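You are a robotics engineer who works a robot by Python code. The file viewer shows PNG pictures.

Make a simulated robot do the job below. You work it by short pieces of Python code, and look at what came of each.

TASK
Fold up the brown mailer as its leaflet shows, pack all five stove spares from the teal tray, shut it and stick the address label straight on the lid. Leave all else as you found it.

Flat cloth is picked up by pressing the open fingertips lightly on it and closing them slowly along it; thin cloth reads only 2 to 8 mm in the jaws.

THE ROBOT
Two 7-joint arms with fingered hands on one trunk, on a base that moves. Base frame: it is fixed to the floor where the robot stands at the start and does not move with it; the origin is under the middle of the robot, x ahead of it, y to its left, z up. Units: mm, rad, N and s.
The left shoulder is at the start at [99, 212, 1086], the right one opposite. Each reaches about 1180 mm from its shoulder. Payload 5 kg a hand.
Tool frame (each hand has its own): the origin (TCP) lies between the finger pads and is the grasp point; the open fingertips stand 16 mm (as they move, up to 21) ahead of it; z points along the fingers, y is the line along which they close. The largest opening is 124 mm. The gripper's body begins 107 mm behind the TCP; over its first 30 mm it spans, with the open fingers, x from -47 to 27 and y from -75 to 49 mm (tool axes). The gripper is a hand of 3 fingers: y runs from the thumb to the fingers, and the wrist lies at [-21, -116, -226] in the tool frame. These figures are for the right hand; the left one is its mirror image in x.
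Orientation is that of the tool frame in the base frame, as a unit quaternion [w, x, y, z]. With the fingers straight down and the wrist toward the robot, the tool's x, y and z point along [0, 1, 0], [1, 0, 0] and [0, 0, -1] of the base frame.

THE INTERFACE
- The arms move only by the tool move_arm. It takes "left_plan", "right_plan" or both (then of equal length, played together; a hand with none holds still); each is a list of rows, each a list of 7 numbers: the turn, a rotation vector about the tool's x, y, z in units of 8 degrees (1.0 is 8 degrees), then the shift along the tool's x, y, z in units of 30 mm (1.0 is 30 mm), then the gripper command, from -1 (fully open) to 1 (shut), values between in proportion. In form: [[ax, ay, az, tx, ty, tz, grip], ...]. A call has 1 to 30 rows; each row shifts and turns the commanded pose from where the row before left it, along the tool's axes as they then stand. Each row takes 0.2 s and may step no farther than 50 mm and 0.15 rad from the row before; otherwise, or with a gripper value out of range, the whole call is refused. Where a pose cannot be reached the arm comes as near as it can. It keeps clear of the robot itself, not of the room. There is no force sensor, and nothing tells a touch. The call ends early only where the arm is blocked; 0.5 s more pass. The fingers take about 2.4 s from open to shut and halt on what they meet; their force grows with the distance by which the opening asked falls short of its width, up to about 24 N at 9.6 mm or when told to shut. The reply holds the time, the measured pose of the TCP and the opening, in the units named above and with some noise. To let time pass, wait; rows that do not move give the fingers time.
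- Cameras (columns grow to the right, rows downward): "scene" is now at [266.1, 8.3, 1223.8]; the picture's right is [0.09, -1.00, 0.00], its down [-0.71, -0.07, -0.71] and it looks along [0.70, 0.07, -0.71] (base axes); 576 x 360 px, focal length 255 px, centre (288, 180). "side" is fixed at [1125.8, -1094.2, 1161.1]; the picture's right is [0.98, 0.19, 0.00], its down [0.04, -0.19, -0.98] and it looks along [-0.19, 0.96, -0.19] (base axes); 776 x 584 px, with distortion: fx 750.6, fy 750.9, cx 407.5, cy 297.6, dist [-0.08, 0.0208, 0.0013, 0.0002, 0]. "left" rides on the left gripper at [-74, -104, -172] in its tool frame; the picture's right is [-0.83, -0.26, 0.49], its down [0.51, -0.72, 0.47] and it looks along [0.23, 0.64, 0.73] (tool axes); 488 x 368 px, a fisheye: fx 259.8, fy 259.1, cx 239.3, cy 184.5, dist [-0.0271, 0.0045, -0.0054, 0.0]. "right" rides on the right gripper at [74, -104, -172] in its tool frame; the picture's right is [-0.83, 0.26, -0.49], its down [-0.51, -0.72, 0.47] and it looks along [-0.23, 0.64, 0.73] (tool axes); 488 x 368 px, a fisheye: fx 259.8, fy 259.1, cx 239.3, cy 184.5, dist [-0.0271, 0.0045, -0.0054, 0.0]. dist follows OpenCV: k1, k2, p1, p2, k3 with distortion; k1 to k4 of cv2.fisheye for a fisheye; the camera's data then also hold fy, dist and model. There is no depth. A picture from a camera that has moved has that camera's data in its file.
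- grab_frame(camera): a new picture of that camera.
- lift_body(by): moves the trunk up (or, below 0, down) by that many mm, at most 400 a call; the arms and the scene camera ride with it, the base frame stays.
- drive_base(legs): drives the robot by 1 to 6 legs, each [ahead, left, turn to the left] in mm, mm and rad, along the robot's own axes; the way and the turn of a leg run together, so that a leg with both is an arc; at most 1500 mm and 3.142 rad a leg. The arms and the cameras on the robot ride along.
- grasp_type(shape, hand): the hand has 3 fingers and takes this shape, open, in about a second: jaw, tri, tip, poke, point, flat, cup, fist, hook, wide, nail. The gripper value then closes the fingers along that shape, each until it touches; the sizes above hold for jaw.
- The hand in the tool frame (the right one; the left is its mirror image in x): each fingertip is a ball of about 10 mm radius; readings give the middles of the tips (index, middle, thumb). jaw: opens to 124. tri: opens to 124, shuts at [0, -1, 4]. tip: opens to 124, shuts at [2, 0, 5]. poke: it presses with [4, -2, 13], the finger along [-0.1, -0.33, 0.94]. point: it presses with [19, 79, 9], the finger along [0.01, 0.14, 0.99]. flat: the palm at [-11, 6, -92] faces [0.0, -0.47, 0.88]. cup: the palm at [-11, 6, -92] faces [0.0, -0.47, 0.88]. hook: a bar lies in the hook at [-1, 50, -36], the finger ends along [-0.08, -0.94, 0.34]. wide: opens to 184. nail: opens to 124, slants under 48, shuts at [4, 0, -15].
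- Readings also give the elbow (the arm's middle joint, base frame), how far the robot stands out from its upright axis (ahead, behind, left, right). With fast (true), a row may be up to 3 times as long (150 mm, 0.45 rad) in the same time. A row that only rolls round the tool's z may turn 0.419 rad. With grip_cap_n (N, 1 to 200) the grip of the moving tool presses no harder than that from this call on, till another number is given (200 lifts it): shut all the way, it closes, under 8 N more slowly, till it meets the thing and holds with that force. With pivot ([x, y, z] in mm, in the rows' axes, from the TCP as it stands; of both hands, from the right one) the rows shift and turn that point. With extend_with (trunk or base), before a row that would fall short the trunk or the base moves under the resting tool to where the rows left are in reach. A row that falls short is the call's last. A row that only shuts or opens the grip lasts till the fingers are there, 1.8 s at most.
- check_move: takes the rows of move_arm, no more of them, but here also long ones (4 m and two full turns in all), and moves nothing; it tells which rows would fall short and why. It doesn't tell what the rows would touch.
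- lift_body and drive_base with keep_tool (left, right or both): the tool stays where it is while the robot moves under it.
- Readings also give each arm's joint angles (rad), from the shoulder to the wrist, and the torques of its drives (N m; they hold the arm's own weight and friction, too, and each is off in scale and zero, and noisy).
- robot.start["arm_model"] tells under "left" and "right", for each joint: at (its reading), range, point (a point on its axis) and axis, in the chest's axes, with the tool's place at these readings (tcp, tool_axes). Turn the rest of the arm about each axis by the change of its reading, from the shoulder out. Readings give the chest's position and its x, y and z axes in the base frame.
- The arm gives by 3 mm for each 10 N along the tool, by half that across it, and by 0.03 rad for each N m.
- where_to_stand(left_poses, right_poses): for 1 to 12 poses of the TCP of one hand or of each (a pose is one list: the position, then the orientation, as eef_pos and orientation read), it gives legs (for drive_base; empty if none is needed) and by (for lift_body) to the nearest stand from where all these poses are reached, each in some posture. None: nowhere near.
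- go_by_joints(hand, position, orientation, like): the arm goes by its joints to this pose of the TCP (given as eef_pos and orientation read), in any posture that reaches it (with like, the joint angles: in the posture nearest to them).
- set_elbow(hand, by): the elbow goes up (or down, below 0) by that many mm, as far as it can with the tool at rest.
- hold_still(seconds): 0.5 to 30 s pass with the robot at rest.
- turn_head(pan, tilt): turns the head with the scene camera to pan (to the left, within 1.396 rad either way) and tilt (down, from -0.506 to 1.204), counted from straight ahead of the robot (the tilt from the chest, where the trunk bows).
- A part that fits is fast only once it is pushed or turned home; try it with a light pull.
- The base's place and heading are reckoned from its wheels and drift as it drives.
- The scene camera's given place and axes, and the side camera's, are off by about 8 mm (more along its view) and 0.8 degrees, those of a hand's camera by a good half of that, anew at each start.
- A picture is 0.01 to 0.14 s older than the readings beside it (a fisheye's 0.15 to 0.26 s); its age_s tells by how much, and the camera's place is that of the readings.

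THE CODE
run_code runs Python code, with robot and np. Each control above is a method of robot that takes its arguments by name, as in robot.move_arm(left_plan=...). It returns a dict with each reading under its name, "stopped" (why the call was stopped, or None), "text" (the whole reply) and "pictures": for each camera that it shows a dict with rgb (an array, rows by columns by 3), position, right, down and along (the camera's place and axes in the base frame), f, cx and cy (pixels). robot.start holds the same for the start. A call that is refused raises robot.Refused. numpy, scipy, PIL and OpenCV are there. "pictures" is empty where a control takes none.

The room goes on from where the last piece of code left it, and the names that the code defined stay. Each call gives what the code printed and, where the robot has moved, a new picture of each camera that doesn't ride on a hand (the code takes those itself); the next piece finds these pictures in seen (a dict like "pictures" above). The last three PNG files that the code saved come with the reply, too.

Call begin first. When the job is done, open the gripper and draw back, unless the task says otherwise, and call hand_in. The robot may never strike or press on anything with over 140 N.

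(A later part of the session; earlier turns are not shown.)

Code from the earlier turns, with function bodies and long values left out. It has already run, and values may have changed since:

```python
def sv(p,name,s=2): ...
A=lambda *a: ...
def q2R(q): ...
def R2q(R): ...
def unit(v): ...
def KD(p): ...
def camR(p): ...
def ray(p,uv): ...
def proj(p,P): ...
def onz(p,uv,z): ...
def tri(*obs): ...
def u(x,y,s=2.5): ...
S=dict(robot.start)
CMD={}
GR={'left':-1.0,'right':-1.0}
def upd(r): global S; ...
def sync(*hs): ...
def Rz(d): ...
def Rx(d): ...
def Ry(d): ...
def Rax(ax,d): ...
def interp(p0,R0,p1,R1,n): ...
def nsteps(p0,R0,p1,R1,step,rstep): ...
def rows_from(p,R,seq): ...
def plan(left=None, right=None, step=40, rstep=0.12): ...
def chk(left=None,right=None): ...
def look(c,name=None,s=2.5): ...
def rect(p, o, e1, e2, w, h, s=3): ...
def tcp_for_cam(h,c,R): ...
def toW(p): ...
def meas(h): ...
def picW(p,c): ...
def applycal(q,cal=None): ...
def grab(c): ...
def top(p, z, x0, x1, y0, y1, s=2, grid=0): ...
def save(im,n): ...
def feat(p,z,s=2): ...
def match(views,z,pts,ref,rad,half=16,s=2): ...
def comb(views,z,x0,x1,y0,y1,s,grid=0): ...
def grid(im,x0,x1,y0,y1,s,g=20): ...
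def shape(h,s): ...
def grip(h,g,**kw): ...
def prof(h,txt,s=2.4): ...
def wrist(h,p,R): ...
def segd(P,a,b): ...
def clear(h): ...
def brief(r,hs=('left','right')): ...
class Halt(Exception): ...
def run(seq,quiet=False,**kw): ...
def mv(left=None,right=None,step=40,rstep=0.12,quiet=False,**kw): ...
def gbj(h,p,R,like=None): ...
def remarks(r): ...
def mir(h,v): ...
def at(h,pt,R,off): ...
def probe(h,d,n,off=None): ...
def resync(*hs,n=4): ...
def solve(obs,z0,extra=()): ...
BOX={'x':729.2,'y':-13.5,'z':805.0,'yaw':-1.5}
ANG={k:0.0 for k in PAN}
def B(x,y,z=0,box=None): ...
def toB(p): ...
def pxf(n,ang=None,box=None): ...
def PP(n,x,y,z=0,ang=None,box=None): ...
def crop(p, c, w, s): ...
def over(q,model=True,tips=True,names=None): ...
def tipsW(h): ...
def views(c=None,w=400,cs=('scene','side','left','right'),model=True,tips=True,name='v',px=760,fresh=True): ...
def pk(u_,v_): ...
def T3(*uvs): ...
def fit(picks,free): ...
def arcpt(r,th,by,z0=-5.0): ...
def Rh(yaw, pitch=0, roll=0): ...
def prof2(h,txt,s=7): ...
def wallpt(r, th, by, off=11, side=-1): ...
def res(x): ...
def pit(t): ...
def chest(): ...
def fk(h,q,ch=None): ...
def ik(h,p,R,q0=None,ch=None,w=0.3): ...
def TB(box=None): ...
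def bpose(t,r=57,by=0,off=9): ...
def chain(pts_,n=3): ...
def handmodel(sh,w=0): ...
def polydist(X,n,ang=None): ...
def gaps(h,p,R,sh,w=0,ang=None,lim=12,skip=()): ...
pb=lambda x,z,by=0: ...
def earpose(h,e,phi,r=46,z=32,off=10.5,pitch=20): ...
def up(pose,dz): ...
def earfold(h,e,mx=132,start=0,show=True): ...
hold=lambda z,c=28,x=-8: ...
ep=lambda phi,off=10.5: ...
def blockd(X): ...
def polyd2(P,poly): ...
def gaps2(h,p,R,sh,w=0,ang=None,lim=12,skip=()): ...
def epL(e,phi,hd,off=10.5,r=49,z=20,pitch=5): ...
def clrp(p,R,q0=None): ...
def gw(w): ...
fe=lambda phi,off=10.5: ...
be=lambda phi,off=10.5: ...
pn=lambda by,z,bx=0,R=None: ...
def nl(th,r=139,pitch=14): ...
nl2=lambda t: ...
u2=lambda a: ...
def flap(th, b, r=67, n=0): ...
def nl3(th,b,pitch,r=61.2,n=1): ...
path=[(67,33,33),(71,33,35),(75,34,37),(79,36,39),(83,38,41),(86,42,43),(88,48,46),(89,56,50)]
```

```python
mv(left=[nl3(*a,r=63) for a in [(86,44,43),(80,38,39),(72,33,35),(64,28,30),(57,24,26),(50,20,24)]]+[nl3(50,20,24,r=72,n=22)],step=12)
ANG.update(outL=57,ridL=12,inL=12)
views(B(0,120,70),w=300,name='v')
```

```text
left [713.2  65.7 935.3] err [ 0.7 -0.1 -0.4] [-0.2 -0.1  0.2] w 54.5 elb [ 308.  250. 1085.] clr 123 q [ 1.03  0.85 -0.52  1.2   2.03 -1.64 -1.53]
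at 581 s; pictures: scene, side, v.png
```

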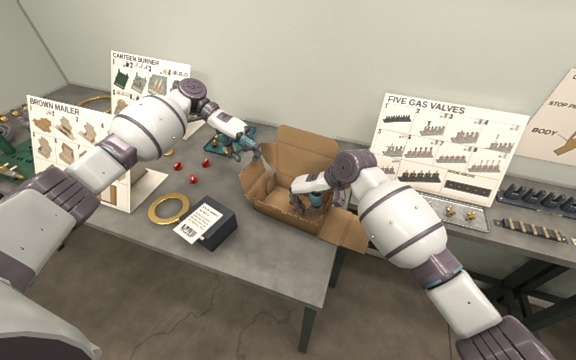

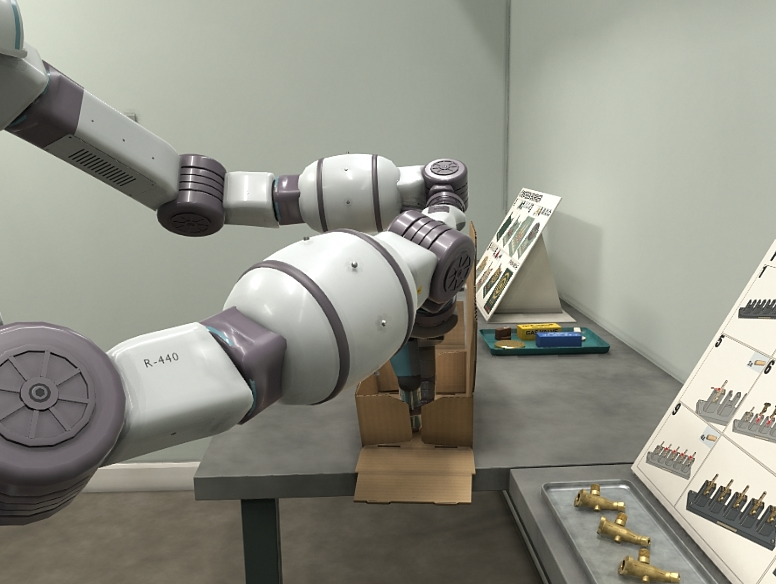

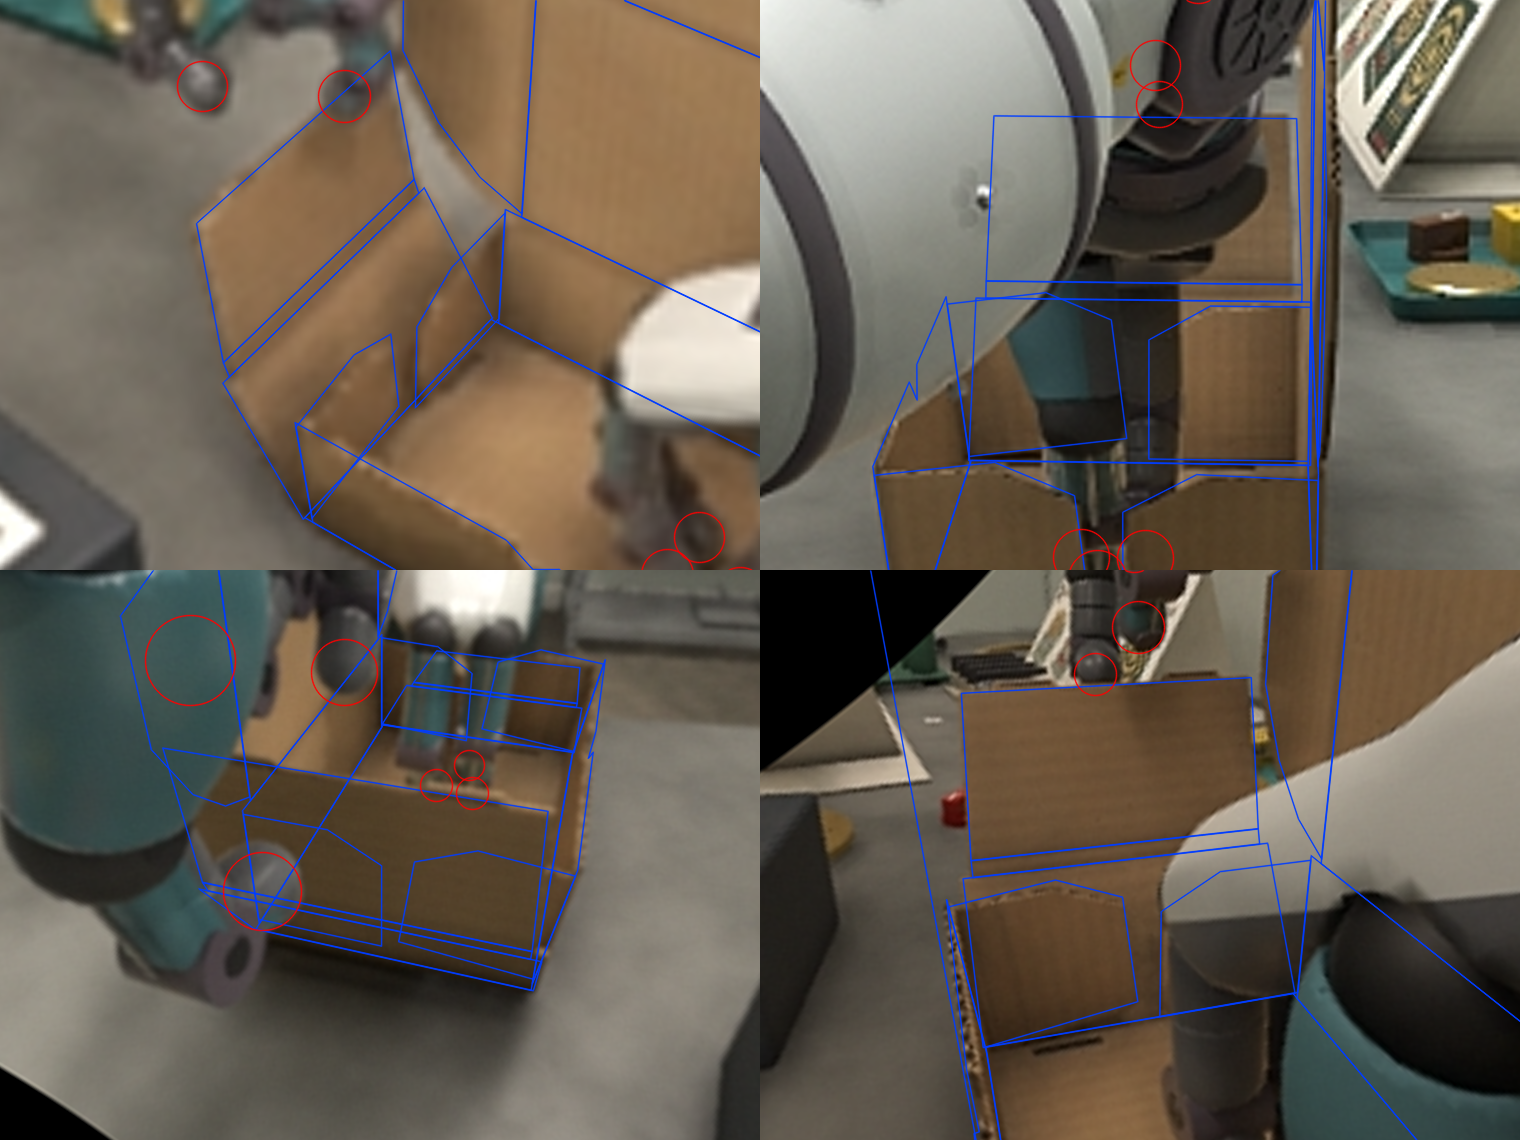

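```python
def jawpose(h,F,pitch,w,bx=0):
    s=1 if h=='left' else -1
    R=Rh(BOX['yaw']-s*90,pitch)
    return (at(h,B(bx,s*F[0],F[1]),R,(-2,w/2+9.5,5)),R,gw(w))
def roll1(h,th,b,n=10.5,r=52,w=60):
    return jawpose(h,flap(th,b,r,n),np.interp(th+b,[81,130,180],[18,28,33]),w)
def roll2(h,b,r=None,n=10.5,yT=121.0):
    r=np.interp(b,[90,180],[52,48]) if r is None else r
    F=flap(89.5,b,r,n); T=A(yT,np.interp(b,[90,120,150,180],[40,35,29,23]))
    d=F-T; return jawpose(h,F,np.degrees(np.arctan2(d[1],-d[0])),np.linalg.norm(d)-20)
def setflap(sd,th,b,a=None):
    a=ANG if a is None else a; a.update({'out'+sd:th,'rid'+sd:b/2,'in'+sd:b/2}); return a
P1=[(57,24),(63,27),(69,30),(75,33),(81,37),(86,43),(89,52),(89.5,62),(89.5,72),(89.5,82)]
p=roll1('left',57,24,n=32); print('start',gaps2('left',p[0],p[1],'jaw',60,lim=16),clrp(*p[:2]))
for th,b in P1:
    p=roll1('left',th,b); print(th,b,toB(p[0]).round(0),gaps2('left',p[0],p[1],'jaw',60,ang=setflap('L',th,b,dict(ANG)),lim=8),clrp(*p[:2])[0])
for b in range(90,181,10):
    p=roll2('left',b); w=(1-p[2])*62
    print(b,toB(p[0]).round(0),round(w,1),gaps2('left',p[0],p[1],'jaw',w,ang=setflap('L',89.5,b,dict(ANG)),lim=6),clrp(*p[:2])[0])
def hh(pl,shl,wl,pr,shr,wr):
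    L=np.vstack(list(handmodel(shl,wl).values())); Rr=np.vstack(list(handmodel(shr,wr).values()))
    XL=pl[0]+(L[:,:3]*A(-1,1,1))@pl[1].T; XR=pr[0]+Rr[:,:3]@pr[1].T
    return int((np.linalg.norm(XL[:,None]-XR[None],axis=2)-L[:,3][:,None]-Rr[:,3][None]).min())
print([hh(roll2('left',b),'jaw',(1-roll2('left',b)[2])*62,meas('right'),'jaw',6) for b in range(90,181,10)])
```

```text
start {'index/inL': 13, 'middle/inL': 13} (93, np.float64(0.0), array([ 1.05,  0.88, -0.56,  1.12,  1.95, -1.68, -1.62]))
57 24 [ -2. 206. 105.] {'index/inL': -8, 'middle/inL': -8} 108
63 27 [ -2. 191. 110.] {'index/inL': -5, 'middle/inL': -5} 114
69 30 [ -2. 175. 113.] {'index/inL': -2, 'middle/inL': -2} 122
75 33 [ -2. 159. 113.] {'index/inL': 1, 'middle/inL': 1} 130
81 37 [ -2. 141. 111.] {'index/inL': 2, 'middle/inL': 2} 139
86 43 [ -2. 124. 107.] {'index/inL': 2, 'middle/inL': 2} 149
89 52 [ -2. 110.  99.] {'index/inL': 2, 'middle/inL': 2} 158
89.5 62 [ -2. 102.  92.] {'index/inL': 2, 'middle/inL': 2} 163
89.5 72 [-2. 96. 83.] {'index/inL': 2, 'middle/inL': 2} 166
89.5 82 [-2. 91. 74.] {'index/inL': 2, 'middle/inL': 2, 'thumb/outL': 4} 170
90 [-2. 89. 66.] 60.6 {'index/inL': 1, 'middle/inL': 1, 'thumb/feL': 6, 'thumb/outL': 2} 172
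100 [-2. 88. 61.] 57.7 {'index/inL': 1, 'middle/inL': 1, 'thumb/feL': 6, 'thumb/outL': 2} 179
110 [-2. 88. 55.] 54.0 {'index/inL': 1, 'middle/inL': 1, 'thumb/feL': 5, 'thumb/outL': 2} 186
120 [-2. 89. 50.] 49.6 {'index/inL': 1, 'middle/inL': 1, 'thumb/feL': 5, 'thumb/outL': 1} 195
130 [-2. 90. 45.] 44.5 {'index/inL': 1, 'middle/inL': 1, 'thumb/feL': 4, 'thumb/outL': 1} 203
140 [-2. 92. 40.] 38.7 {'index/inL': 1, 'middle/inL': 1, 'thumb/feL': 4, 'thumb/outL': 1} 210
150 [-2. 95. 35.] 32.3 {'index/inL': 1, 'middle/inL': 1, 'thumb/feL': 4, 'thumb/beL': 6, 'thumb/outL': 0} 218
160 [-2. 98. 32.] 25.3 {'index/inL': 1, 'middle/inL': 1, 'thumb/feL': 3, 'thumb/beL': 6, 'thumb/outL': 0} 224
170 [ -2. 101.  28.] 17.7 {'index/inL': 1, 'middle/inL': 1, 'thumb/feL': 3, 'thumb/beL': 5, 'thumb/outL': 0} 230
180 [ -2. 105.  26.] 9.6 {'index/feL': 6, 'index/inL': 1, 'middle/beL': 4, 'middle/inL': 1, 'thumb/feL': 3, 'thumb/beL': 5, 'thumb/outL': 0} 234
[30, 26, 22, 21, 17, 16, 14, 18, 23, 29]
at 581 s; pictures: none, as the robot has not moved
```

```python
mv(left=[(CMD['left'][0]+A(0,-10,38),Rh(BOX['yaw']-90,16))],step=20)
shape('left','jaw'); grip('left',gw(36),grip_cap_n=20)
st=jawpose('left',flap(57,24,58,26),17,36)
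print(gaps2('left',st[0],st[1],'jaw',36,lim=16),clrp(*st[:2]),clrp(*up(st,45)))
mv(left=[up(st,42)],step=15); 
assert clear('left')>98
mv(left=[st[:2]],step=15)
seq=[]
for (th,b),r_,w_ in zip(P1,[58,57,56,55,54,53,52,52,52,52],[36,36,40,44,48,52,56,60,60,60]):
    seq.append(roll1('left',th,b,r=r_,w=w_))
mv(left=seq,step=20)
print(S['left_joint torques'],S['left_fingertips'])
setflap('L',89.5,82)
views(B(0,90,60),w=280,name='v')
```

```text
left [712.3  54.9 974.8] err [-0.2 -0.9  1.1] [ 0.2 -0.1  0.1] w 54.5 elb [ 310.  263. 1107.] clr 160 q [ 1.08  0.89 -0.57  1.34  1.95 -1.61 -1.4 ]
{'index/inL': 3, 'middle/inL': 3} (108, np.float64(0.0), array([ 1.05,  0.89, -0.57,  1.19,  1.96, -1.65, -1.57])) (122, np.float64(0.0), array([ 1.08,  0.91, -0.55,  1.23,  1.98, -1.67, -1.51]))
left [709.1 106.8 959.9] err [ 1.4 -0.4  0.4] [ 0.1 -0.   0.2] w 34.4 elb [ 302.  268. 1111.] clr 121 q [ 1.07  0.91 -0.55  1.24  1.97 -1.67 -1.5 ]
left [707.9 108.4 918.6] err [0.2 1.2 1.1] [ 0.  -0.1  0.1] w 34.4 elb [ 302.  260. 1097.] clr 107 q [ 1.04  0.89 -0.57  1.19  1.96 -1.64 -1.57]
left [697.8 -13.  878.8] err [ 0.3 -0.8  0.2] [ 0.  -0.2  0.2] w 60.1 elb [ 298.  219. 1036.] clr 170 q [ 0.92  0.76 -0.51  1.23  2.09 -1.55 -1.58]
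[30.54, 19.5, 12.25, 9.4, 1.62, 0.01, 0.27] [[-9.0, 39.8, 5.8], [14.9, 39.7, 4.1], [-0.3, -41.2, 3.9]]
at 590 s; pictures: scene, side, v.png
```

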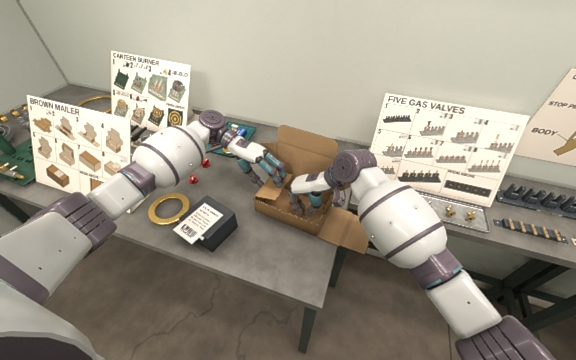

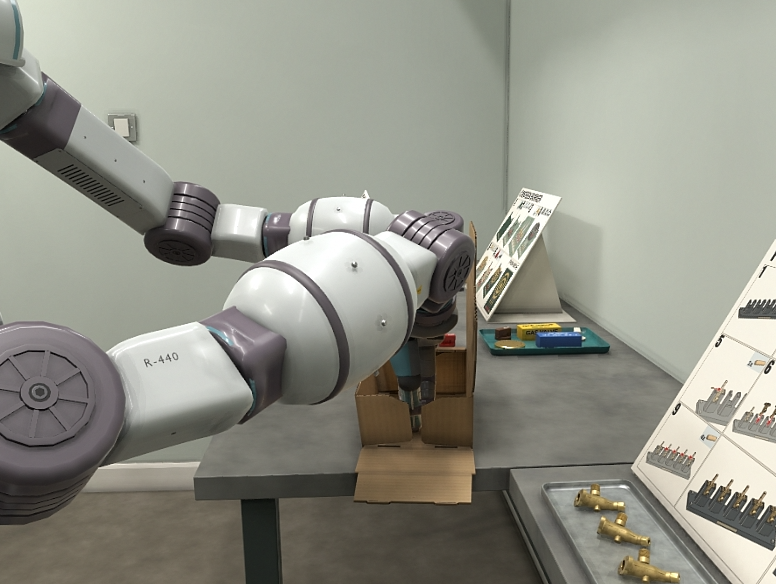

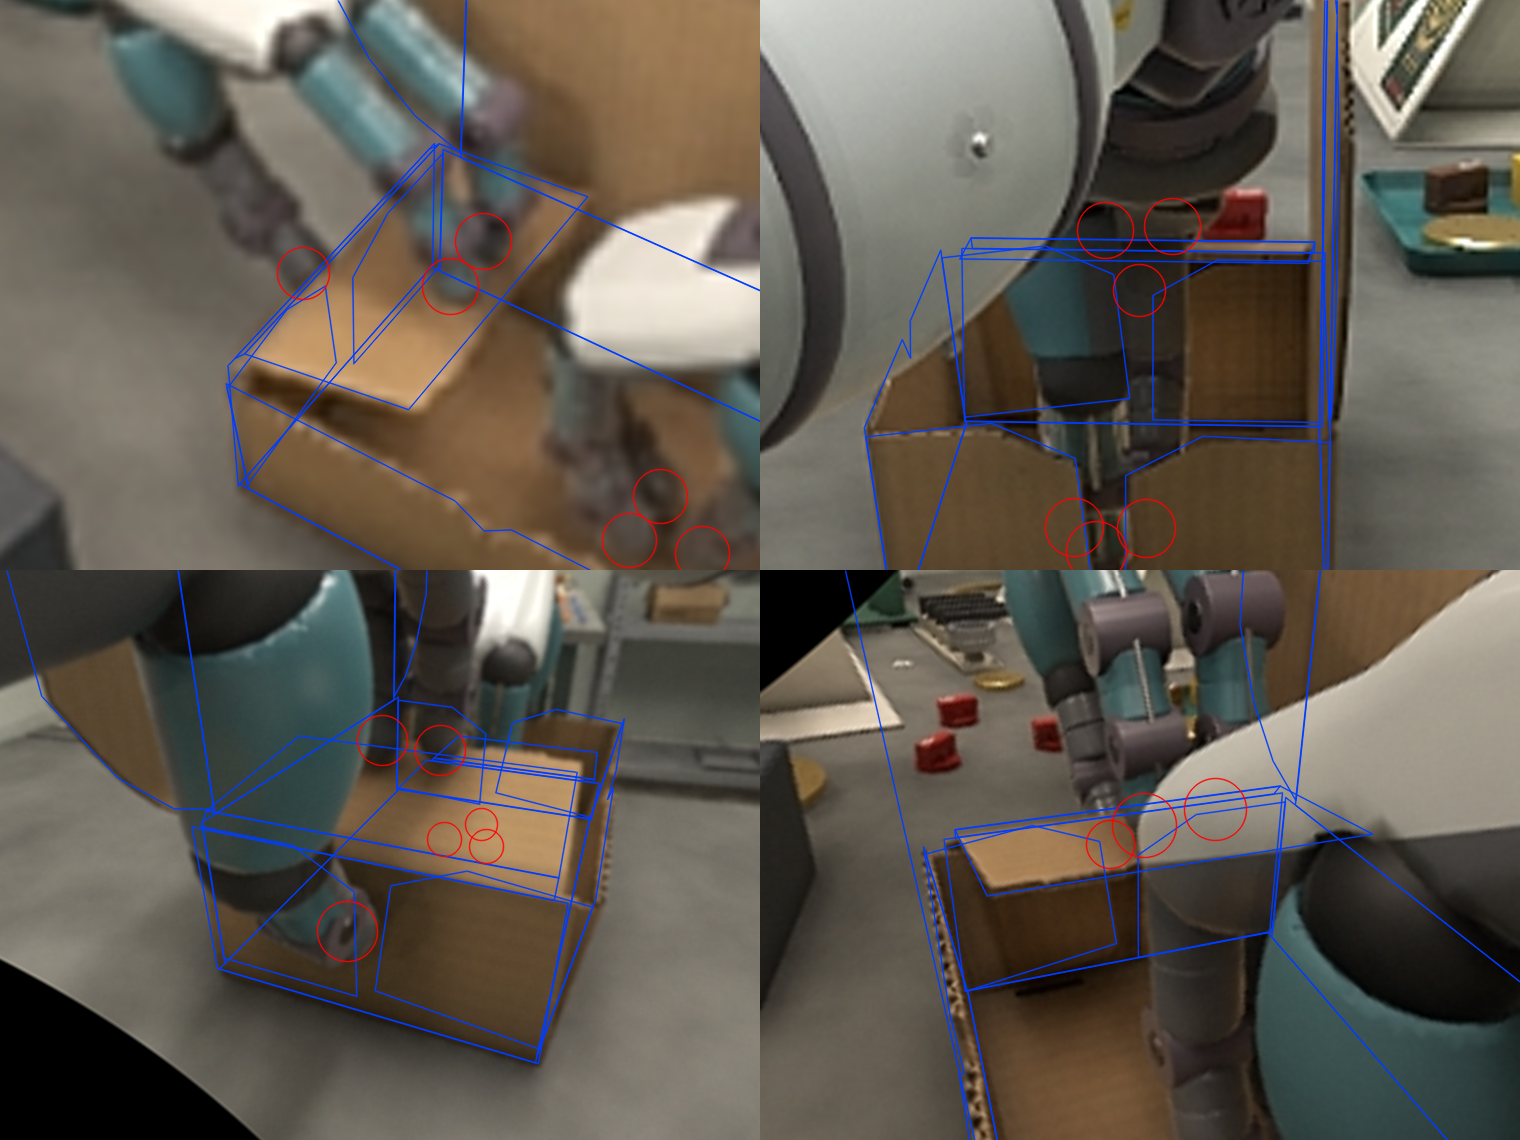

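```python
mv(left=[roll2('left',90)[:2]],step=20,quiet=True)
for b in (102,112,122,131,140):
    mv(left=[roll2('left',b)],step=20,quiet=True); print(b,S['left_gripper_width'],(1-GR['left'])*62,S['left_fingertips'],S['left_joint torques'])
setflap('L',89.5,140)
views(B(0,90,45),w=260,name='v')
```

```text
102 57.0 56.99424577967059 [[-8.3, 38.7, 5.2], [16.1, 40.0, 4.9], [0.8, -37.4, 3.5]] [30.42, 19.65, 13.64, 8.02, 1.48, -0.14, 0.26]
112 54.1 53.15791660043794 [[-8.3, 35.5, 5.0], [16.5, 38.2, 5.2], [0.5, -36.0, 3.1]] [30.24, 20.43, 13.72, 7.77, 1.21, 0.0, 0.19]
122 50.4 48.61482871645414 [[-8.2, 33.7, 4.1], [16.3, 36.4, 4.7], [-0.1, -32.2, 3.0]] [31.25, 19.26, 14.99, 7.82, 1.58, 0.03, 0.21]
131 44.0 43.96902840978032 [[-8.5, 31.5, 4.4], [16.2, 32.0, 4.7], [0.4, -28.7, 2.7]] [31.05, 18.39, 14.92, 7.32, 1.38, -0.01, 0.16]
140 36.9 38.7457134757492 [[-9.7, 27.2, 5.1], [16.1, 30.1, 6.0], [-0.7, -27.6, 3.5]] [30.6, 18.58, 14.34, 7.58, 1.17, -0.05, 0.22]
at 595 s; pictures: scene, side, v.png
```

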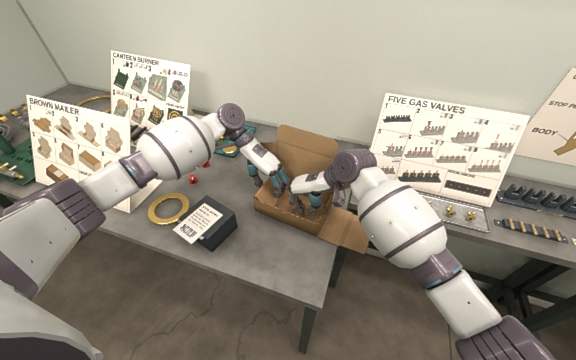

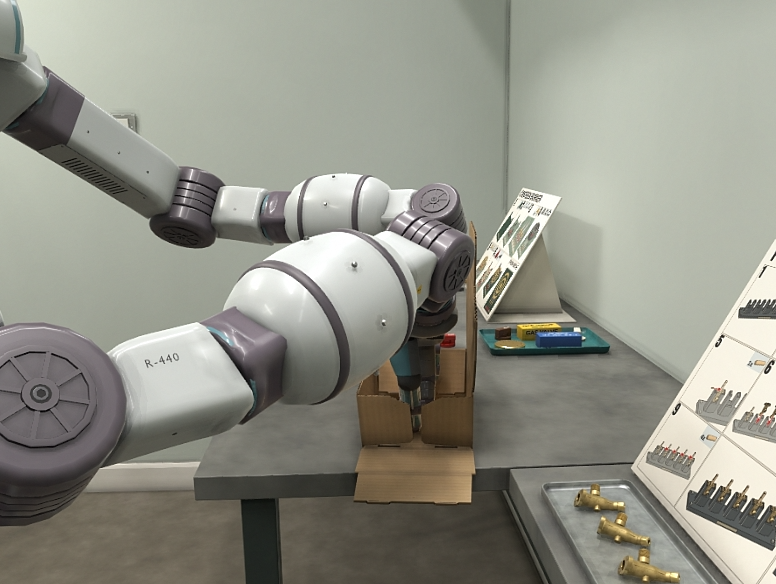

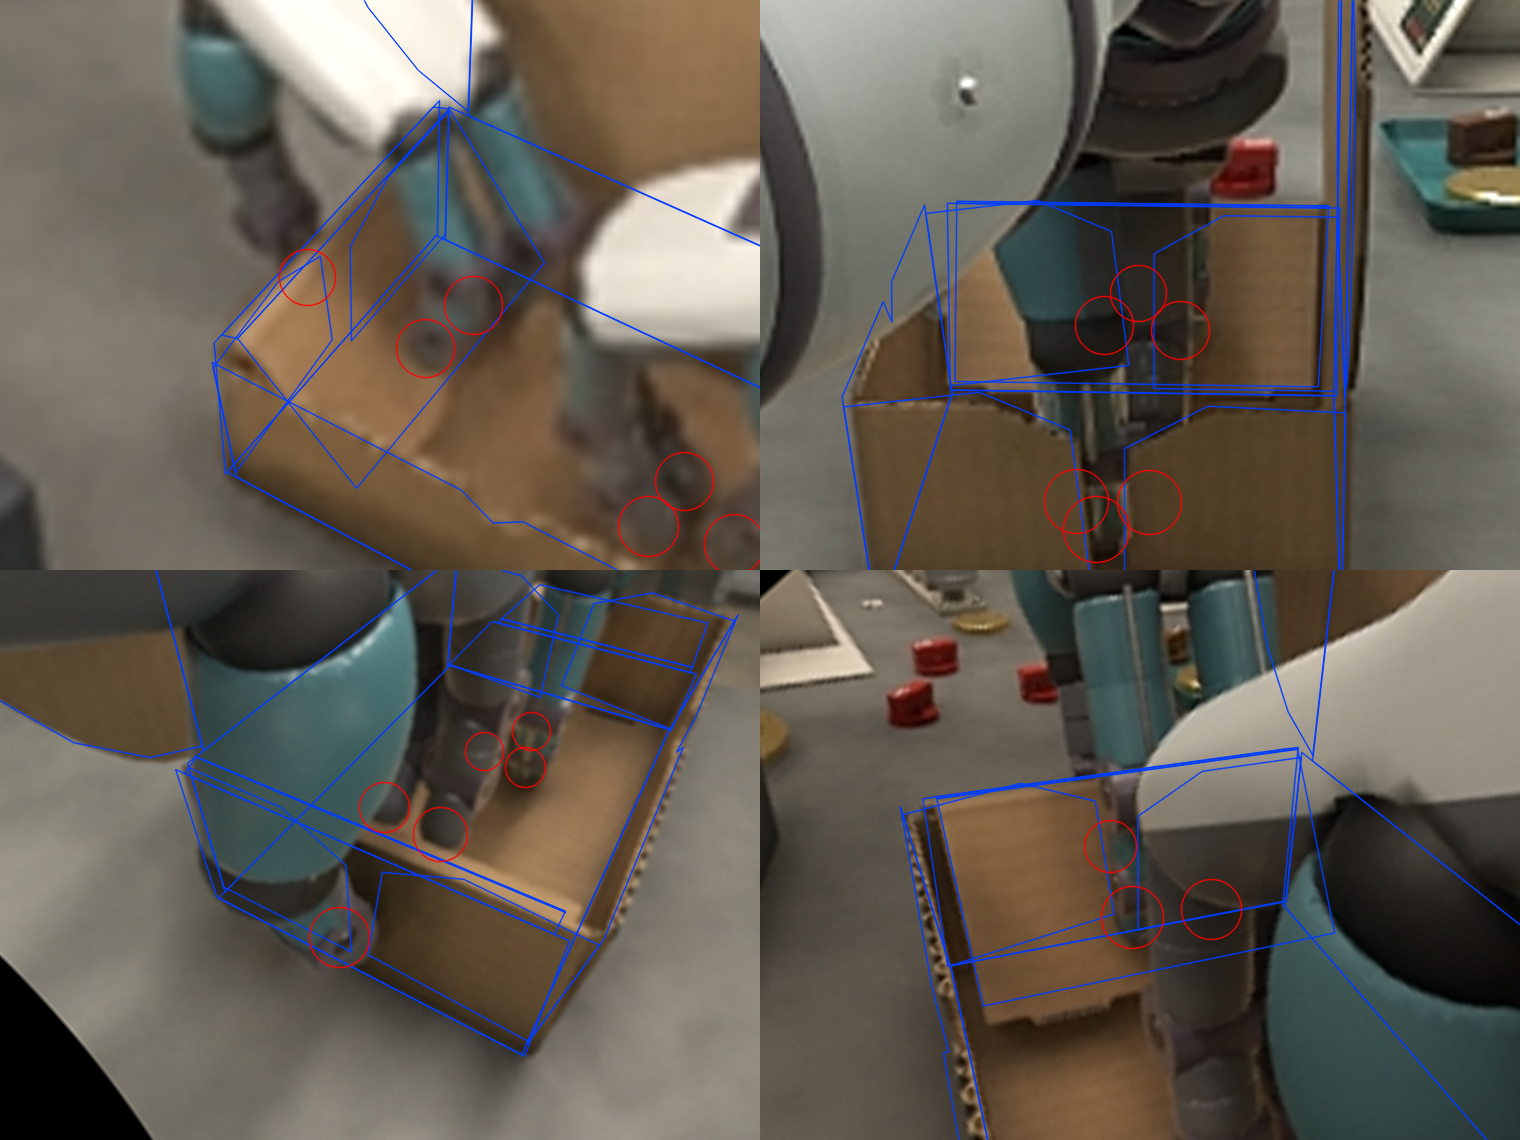

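```python
BOX['y']-=1.5
for b in (148,156,164,171):
    mv(left=[roll2('left',b)],step=20,quiet=True); print(b,S['left_gripper_width'],round((1-GR['left'])*62,1),S['left_fingertips'],S['left_joint torques'])
setflap('L',89.5,171)
views(B(0,90,35),w=220,name='v0')
p=roll2('left',180)
mv(left=[(p[0],p[1],gw(9))],step=20,quiet=True); print(S['left_gripper_width'],S['left_fingertips'],S['left_joint torques'])
grip('left',1.0,grip_cap_n=20); print(S['left_gripper_width'],S['left_fingertips'],S['left_joint torques'])
setflap('L',90,180)
views(B(0,90,35),w=220,name='v')
```

```text
148 34.3 33.6 [[-8.8, 25.6, 3.6], [16.7, 26.5, 5.7], [-0.2, -24.5, 2.7]] [30.17, 16.42, 13.82, 7.01, 1.26, 0.06, 0.19]
156 30.3 28.1 [[-8.1, 21.6, 4.8], [15.8, 22.1, 3.4], [0.3, -21.7, 2.4]] [30.55, 14.02, 14.73, 9.05, 1.91, 0.41, 0.17]
164 26.0 22.3 [[-8.2, 19.2, 4.7], [14.8, 18.8, 3.5], [-0.5, -19.1, 2.0]] [29.25, 14.21, 13.22, 7.53, 1.59, 0.17, 0.24]
171 22.8 16.9 [[-8.8, 18.2, 4.1], [15.5, 19.2, 3.4], [-0.4, -18.3, 1.7]] [26.68, 14.8, 12.11, 5.38, 0.21, 0.08, -0.09]
22.2 [[-8.4, 18.4, 4.1], [15.5, 19.2, 3.4], [0.4, -18.6, 3.0]] [25.76, 19.01, 11.49, 2.51, -1.24, -0.26, -0.14]
22.1 [[-8.4, 18.4, 4.1], [15.5, 19.2, 3.4], [0.4, -18.6, 3.0]] [25.63, 18.55, 11.72, 2.37, -1.28, -0.3, -0.18]
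at 599 s; pictures: scene, side, v0.png, v.png
```

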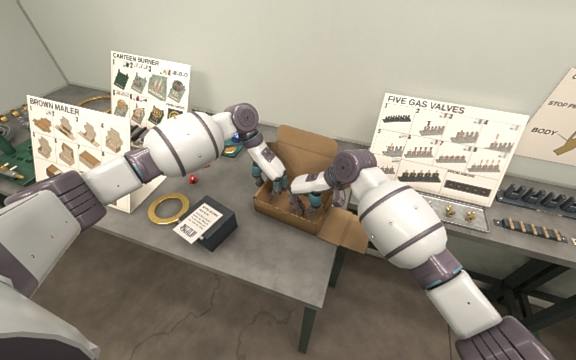

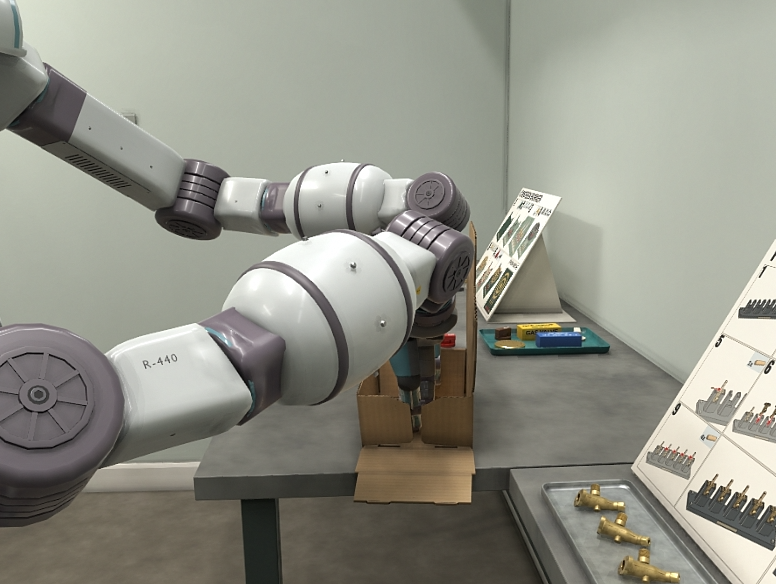

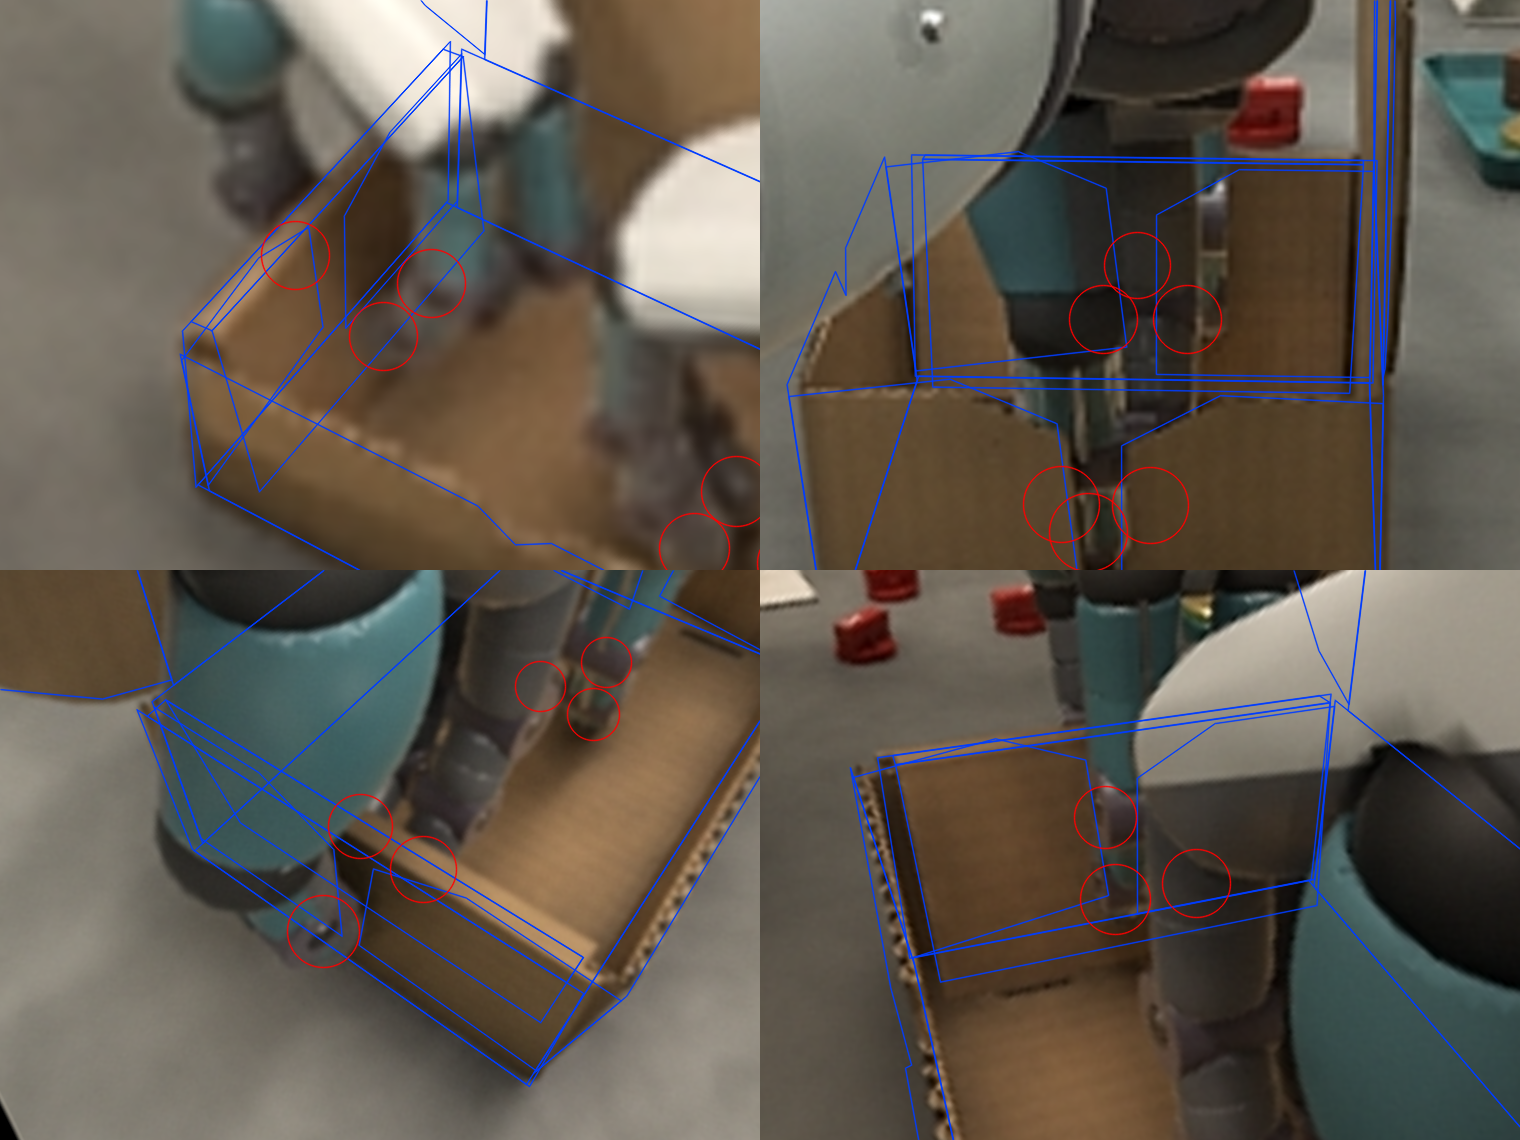

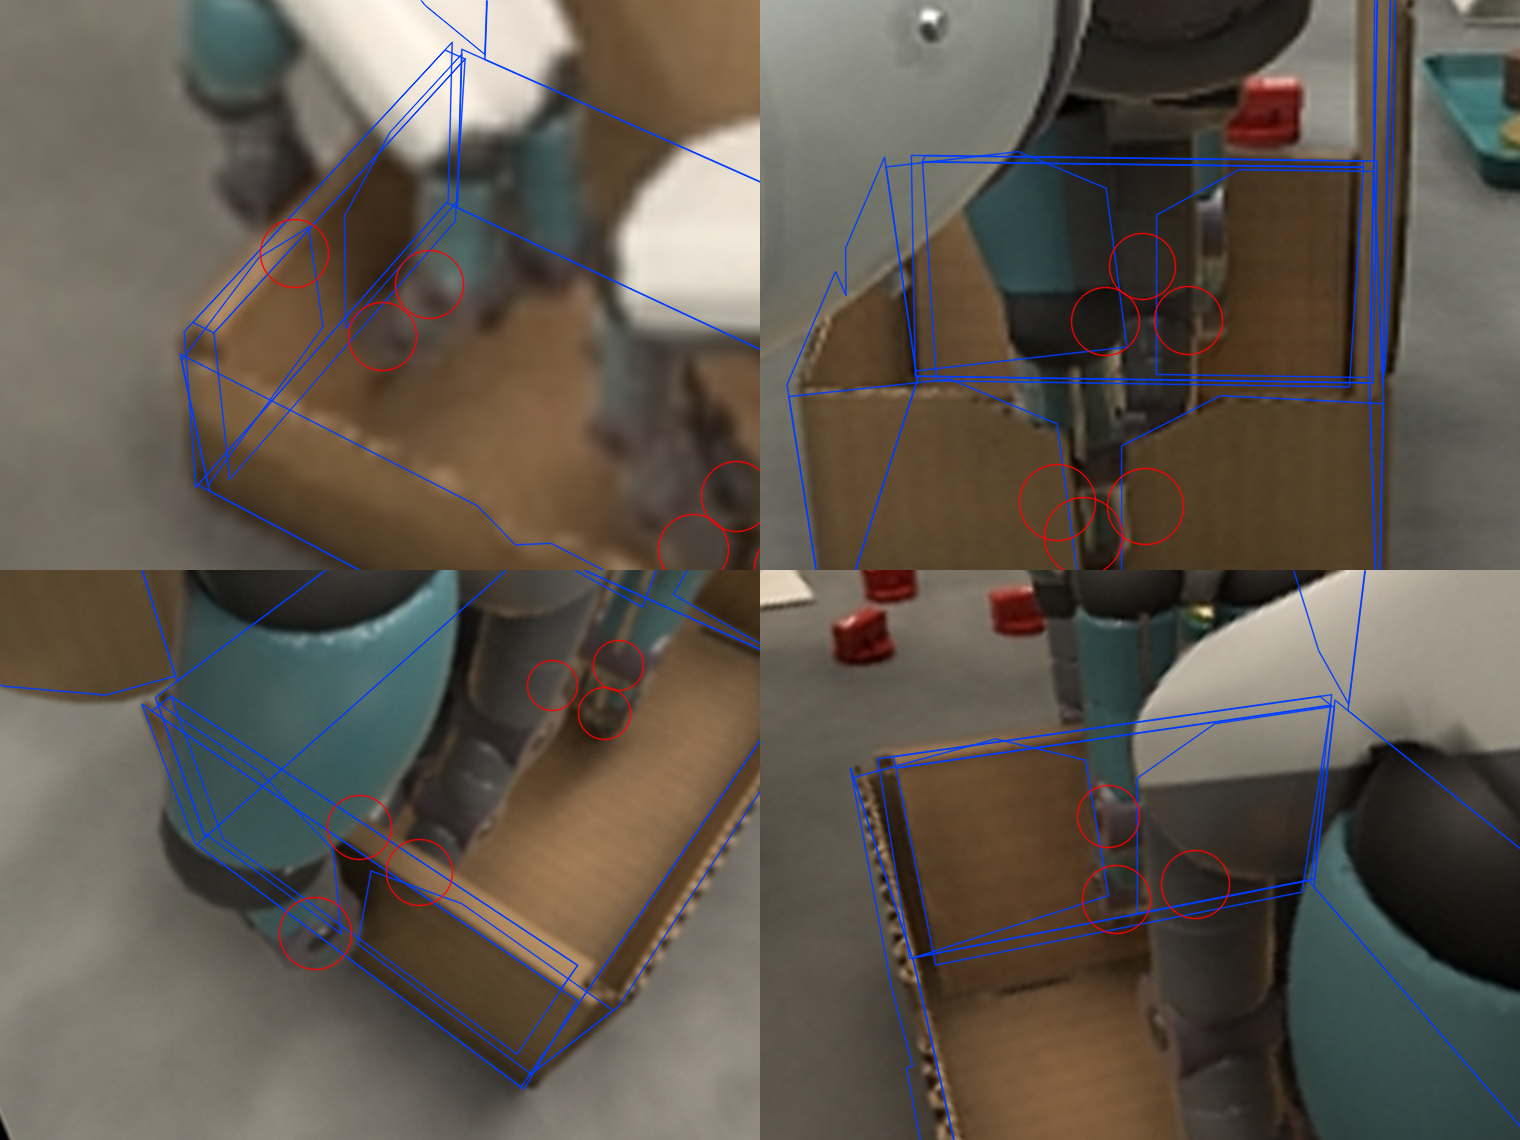

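```python
p0,R0=CMD['left']; print(toB(p0),toB(meas('left')[0]))
pitch0=np.degrees(np.arcsin(R0[2,1])); print(pitch0)
for i,(dz,dp,dy) in enumerate([(3,3,0),(5,6,0),(7,9,0.5),(8,12,1)]):
    b=toB(p0)
    mv(left=[(B(b[0],b[1]+dy,b[2]+dz),Rh(BOX['yaw']-90,pitch0+dp),1.0)],quiet=True,grip_cap_n=200)
    print(dz,dp,S['left_gripper_width'],(meas('left')[0]-CMD['left'][0]).round(1),S['left_fingertips'],S['left_joint torques'])
    if S['left_gripper_width']<12: break
views(B(0,90,35),w=220,name='v')
```

```text
[ -2.    105.191  25.968] [ -1.143 100.652  32.4  ]
-7.47572989936932
3 3 22.3 [ 2.  -2.3  2.9] [[-8.4, 18.4, 4.1], [14.7, 19.6, 3.2], [-0.3, -15.9, 2.1]] [28.47, 18.44, 12.57, 4.12, -0.54, 0.06, 0.03]
5 6 21.0 [-0.3 -0.3  2.2] [[-8.8, 16.6, 3.7], [14.7, 17.6, 2.2], [0.6, -15.2, 1.7]] [31.22, 17.43, 14.6, 6.48, 0.9, -0.04, 0.16]
7 9 15.0 [ 0.7  1.7 -0.5] [[-7.6, 12.9, 3.9], [15.1, 14.1, 1.5], [-0.3, -10.6, 0.3]] [32.43, 14.12, 16.07, 9.99, 2.45, 0.42, 0.23]
8 12 13.3 [ 0.6  1.2 -1. ] [[-8.0, 12.7, 3.5], [15.9, 13.3, 2.3], [0.9, -12.0, 2.3]] [33.09, 14.59, 15.42, 8.65, 2.26, 0.15, 0.34]
at 602 s; pictures: scene, side, v.png
```

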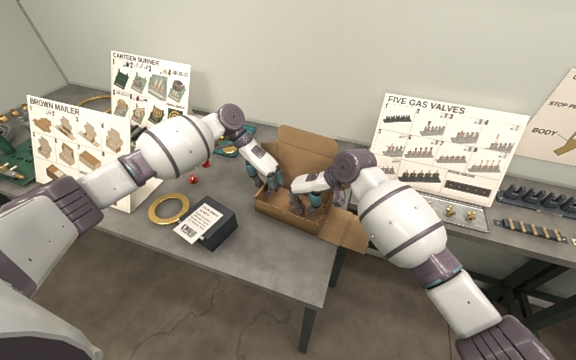

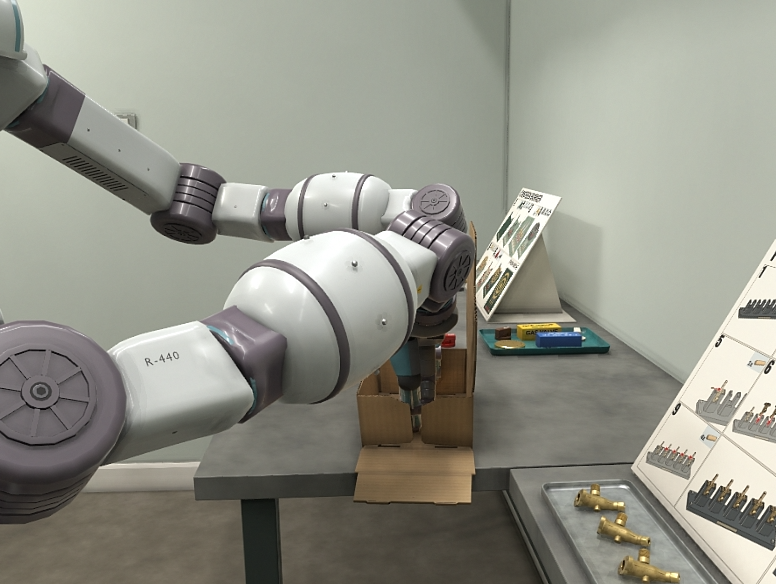

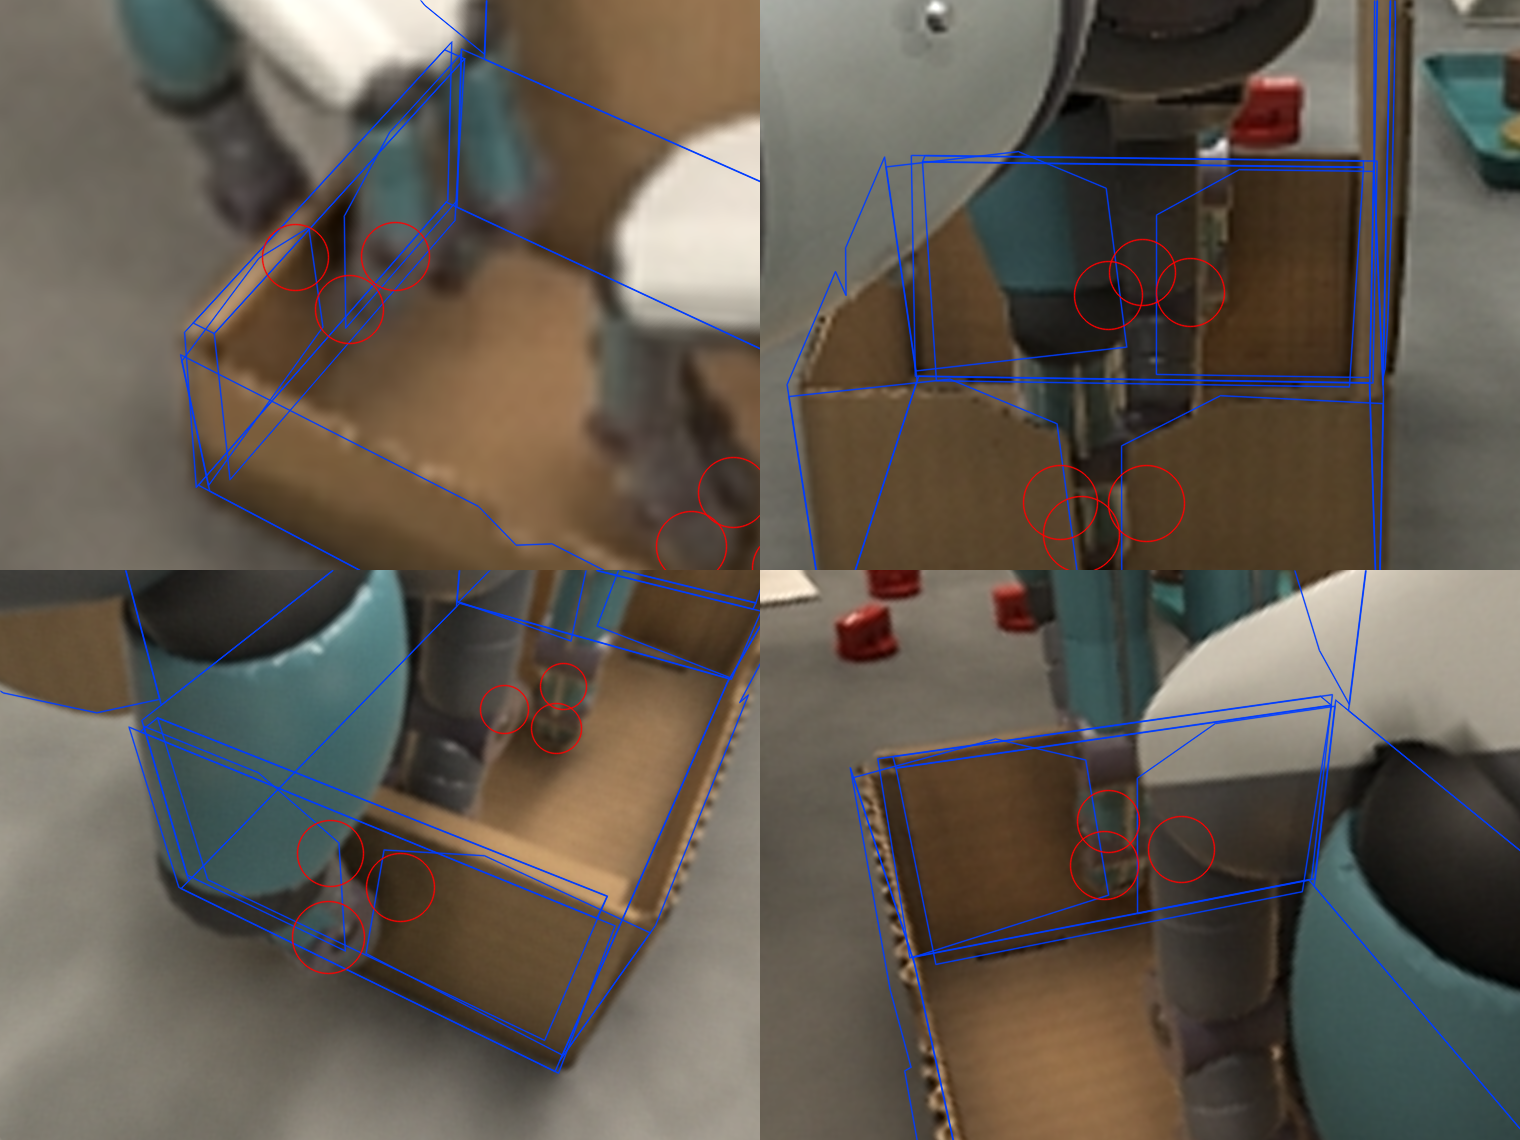

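```python
b=toB(CMD['left'][0])
mv(left=[(B(b[0],b[1]-1,b[2]-1.5),None,1.0)],quiet=True)
grip('left',gw(20)); grip('left',gw(40))
mv(left=[up(CMD['left'],45),(B(-4,130,125),Rh(BOX['yaw']-90,5))],step=20)
views(B(0,90,35),w=220,name='v',model=False,tips=False)
```

```text
left [698.2  25.1 930. ] err [-0.6 -0.   0. ] [ 0.2 -0.   0.1] w 39.9 elb [ 304.  265. 1101.] clr 196 q [ 1.06  0.9  -0.65  1.48  1.78 -1.52 -1.31]
at 606 s; pictures: scene, side, v.png
```

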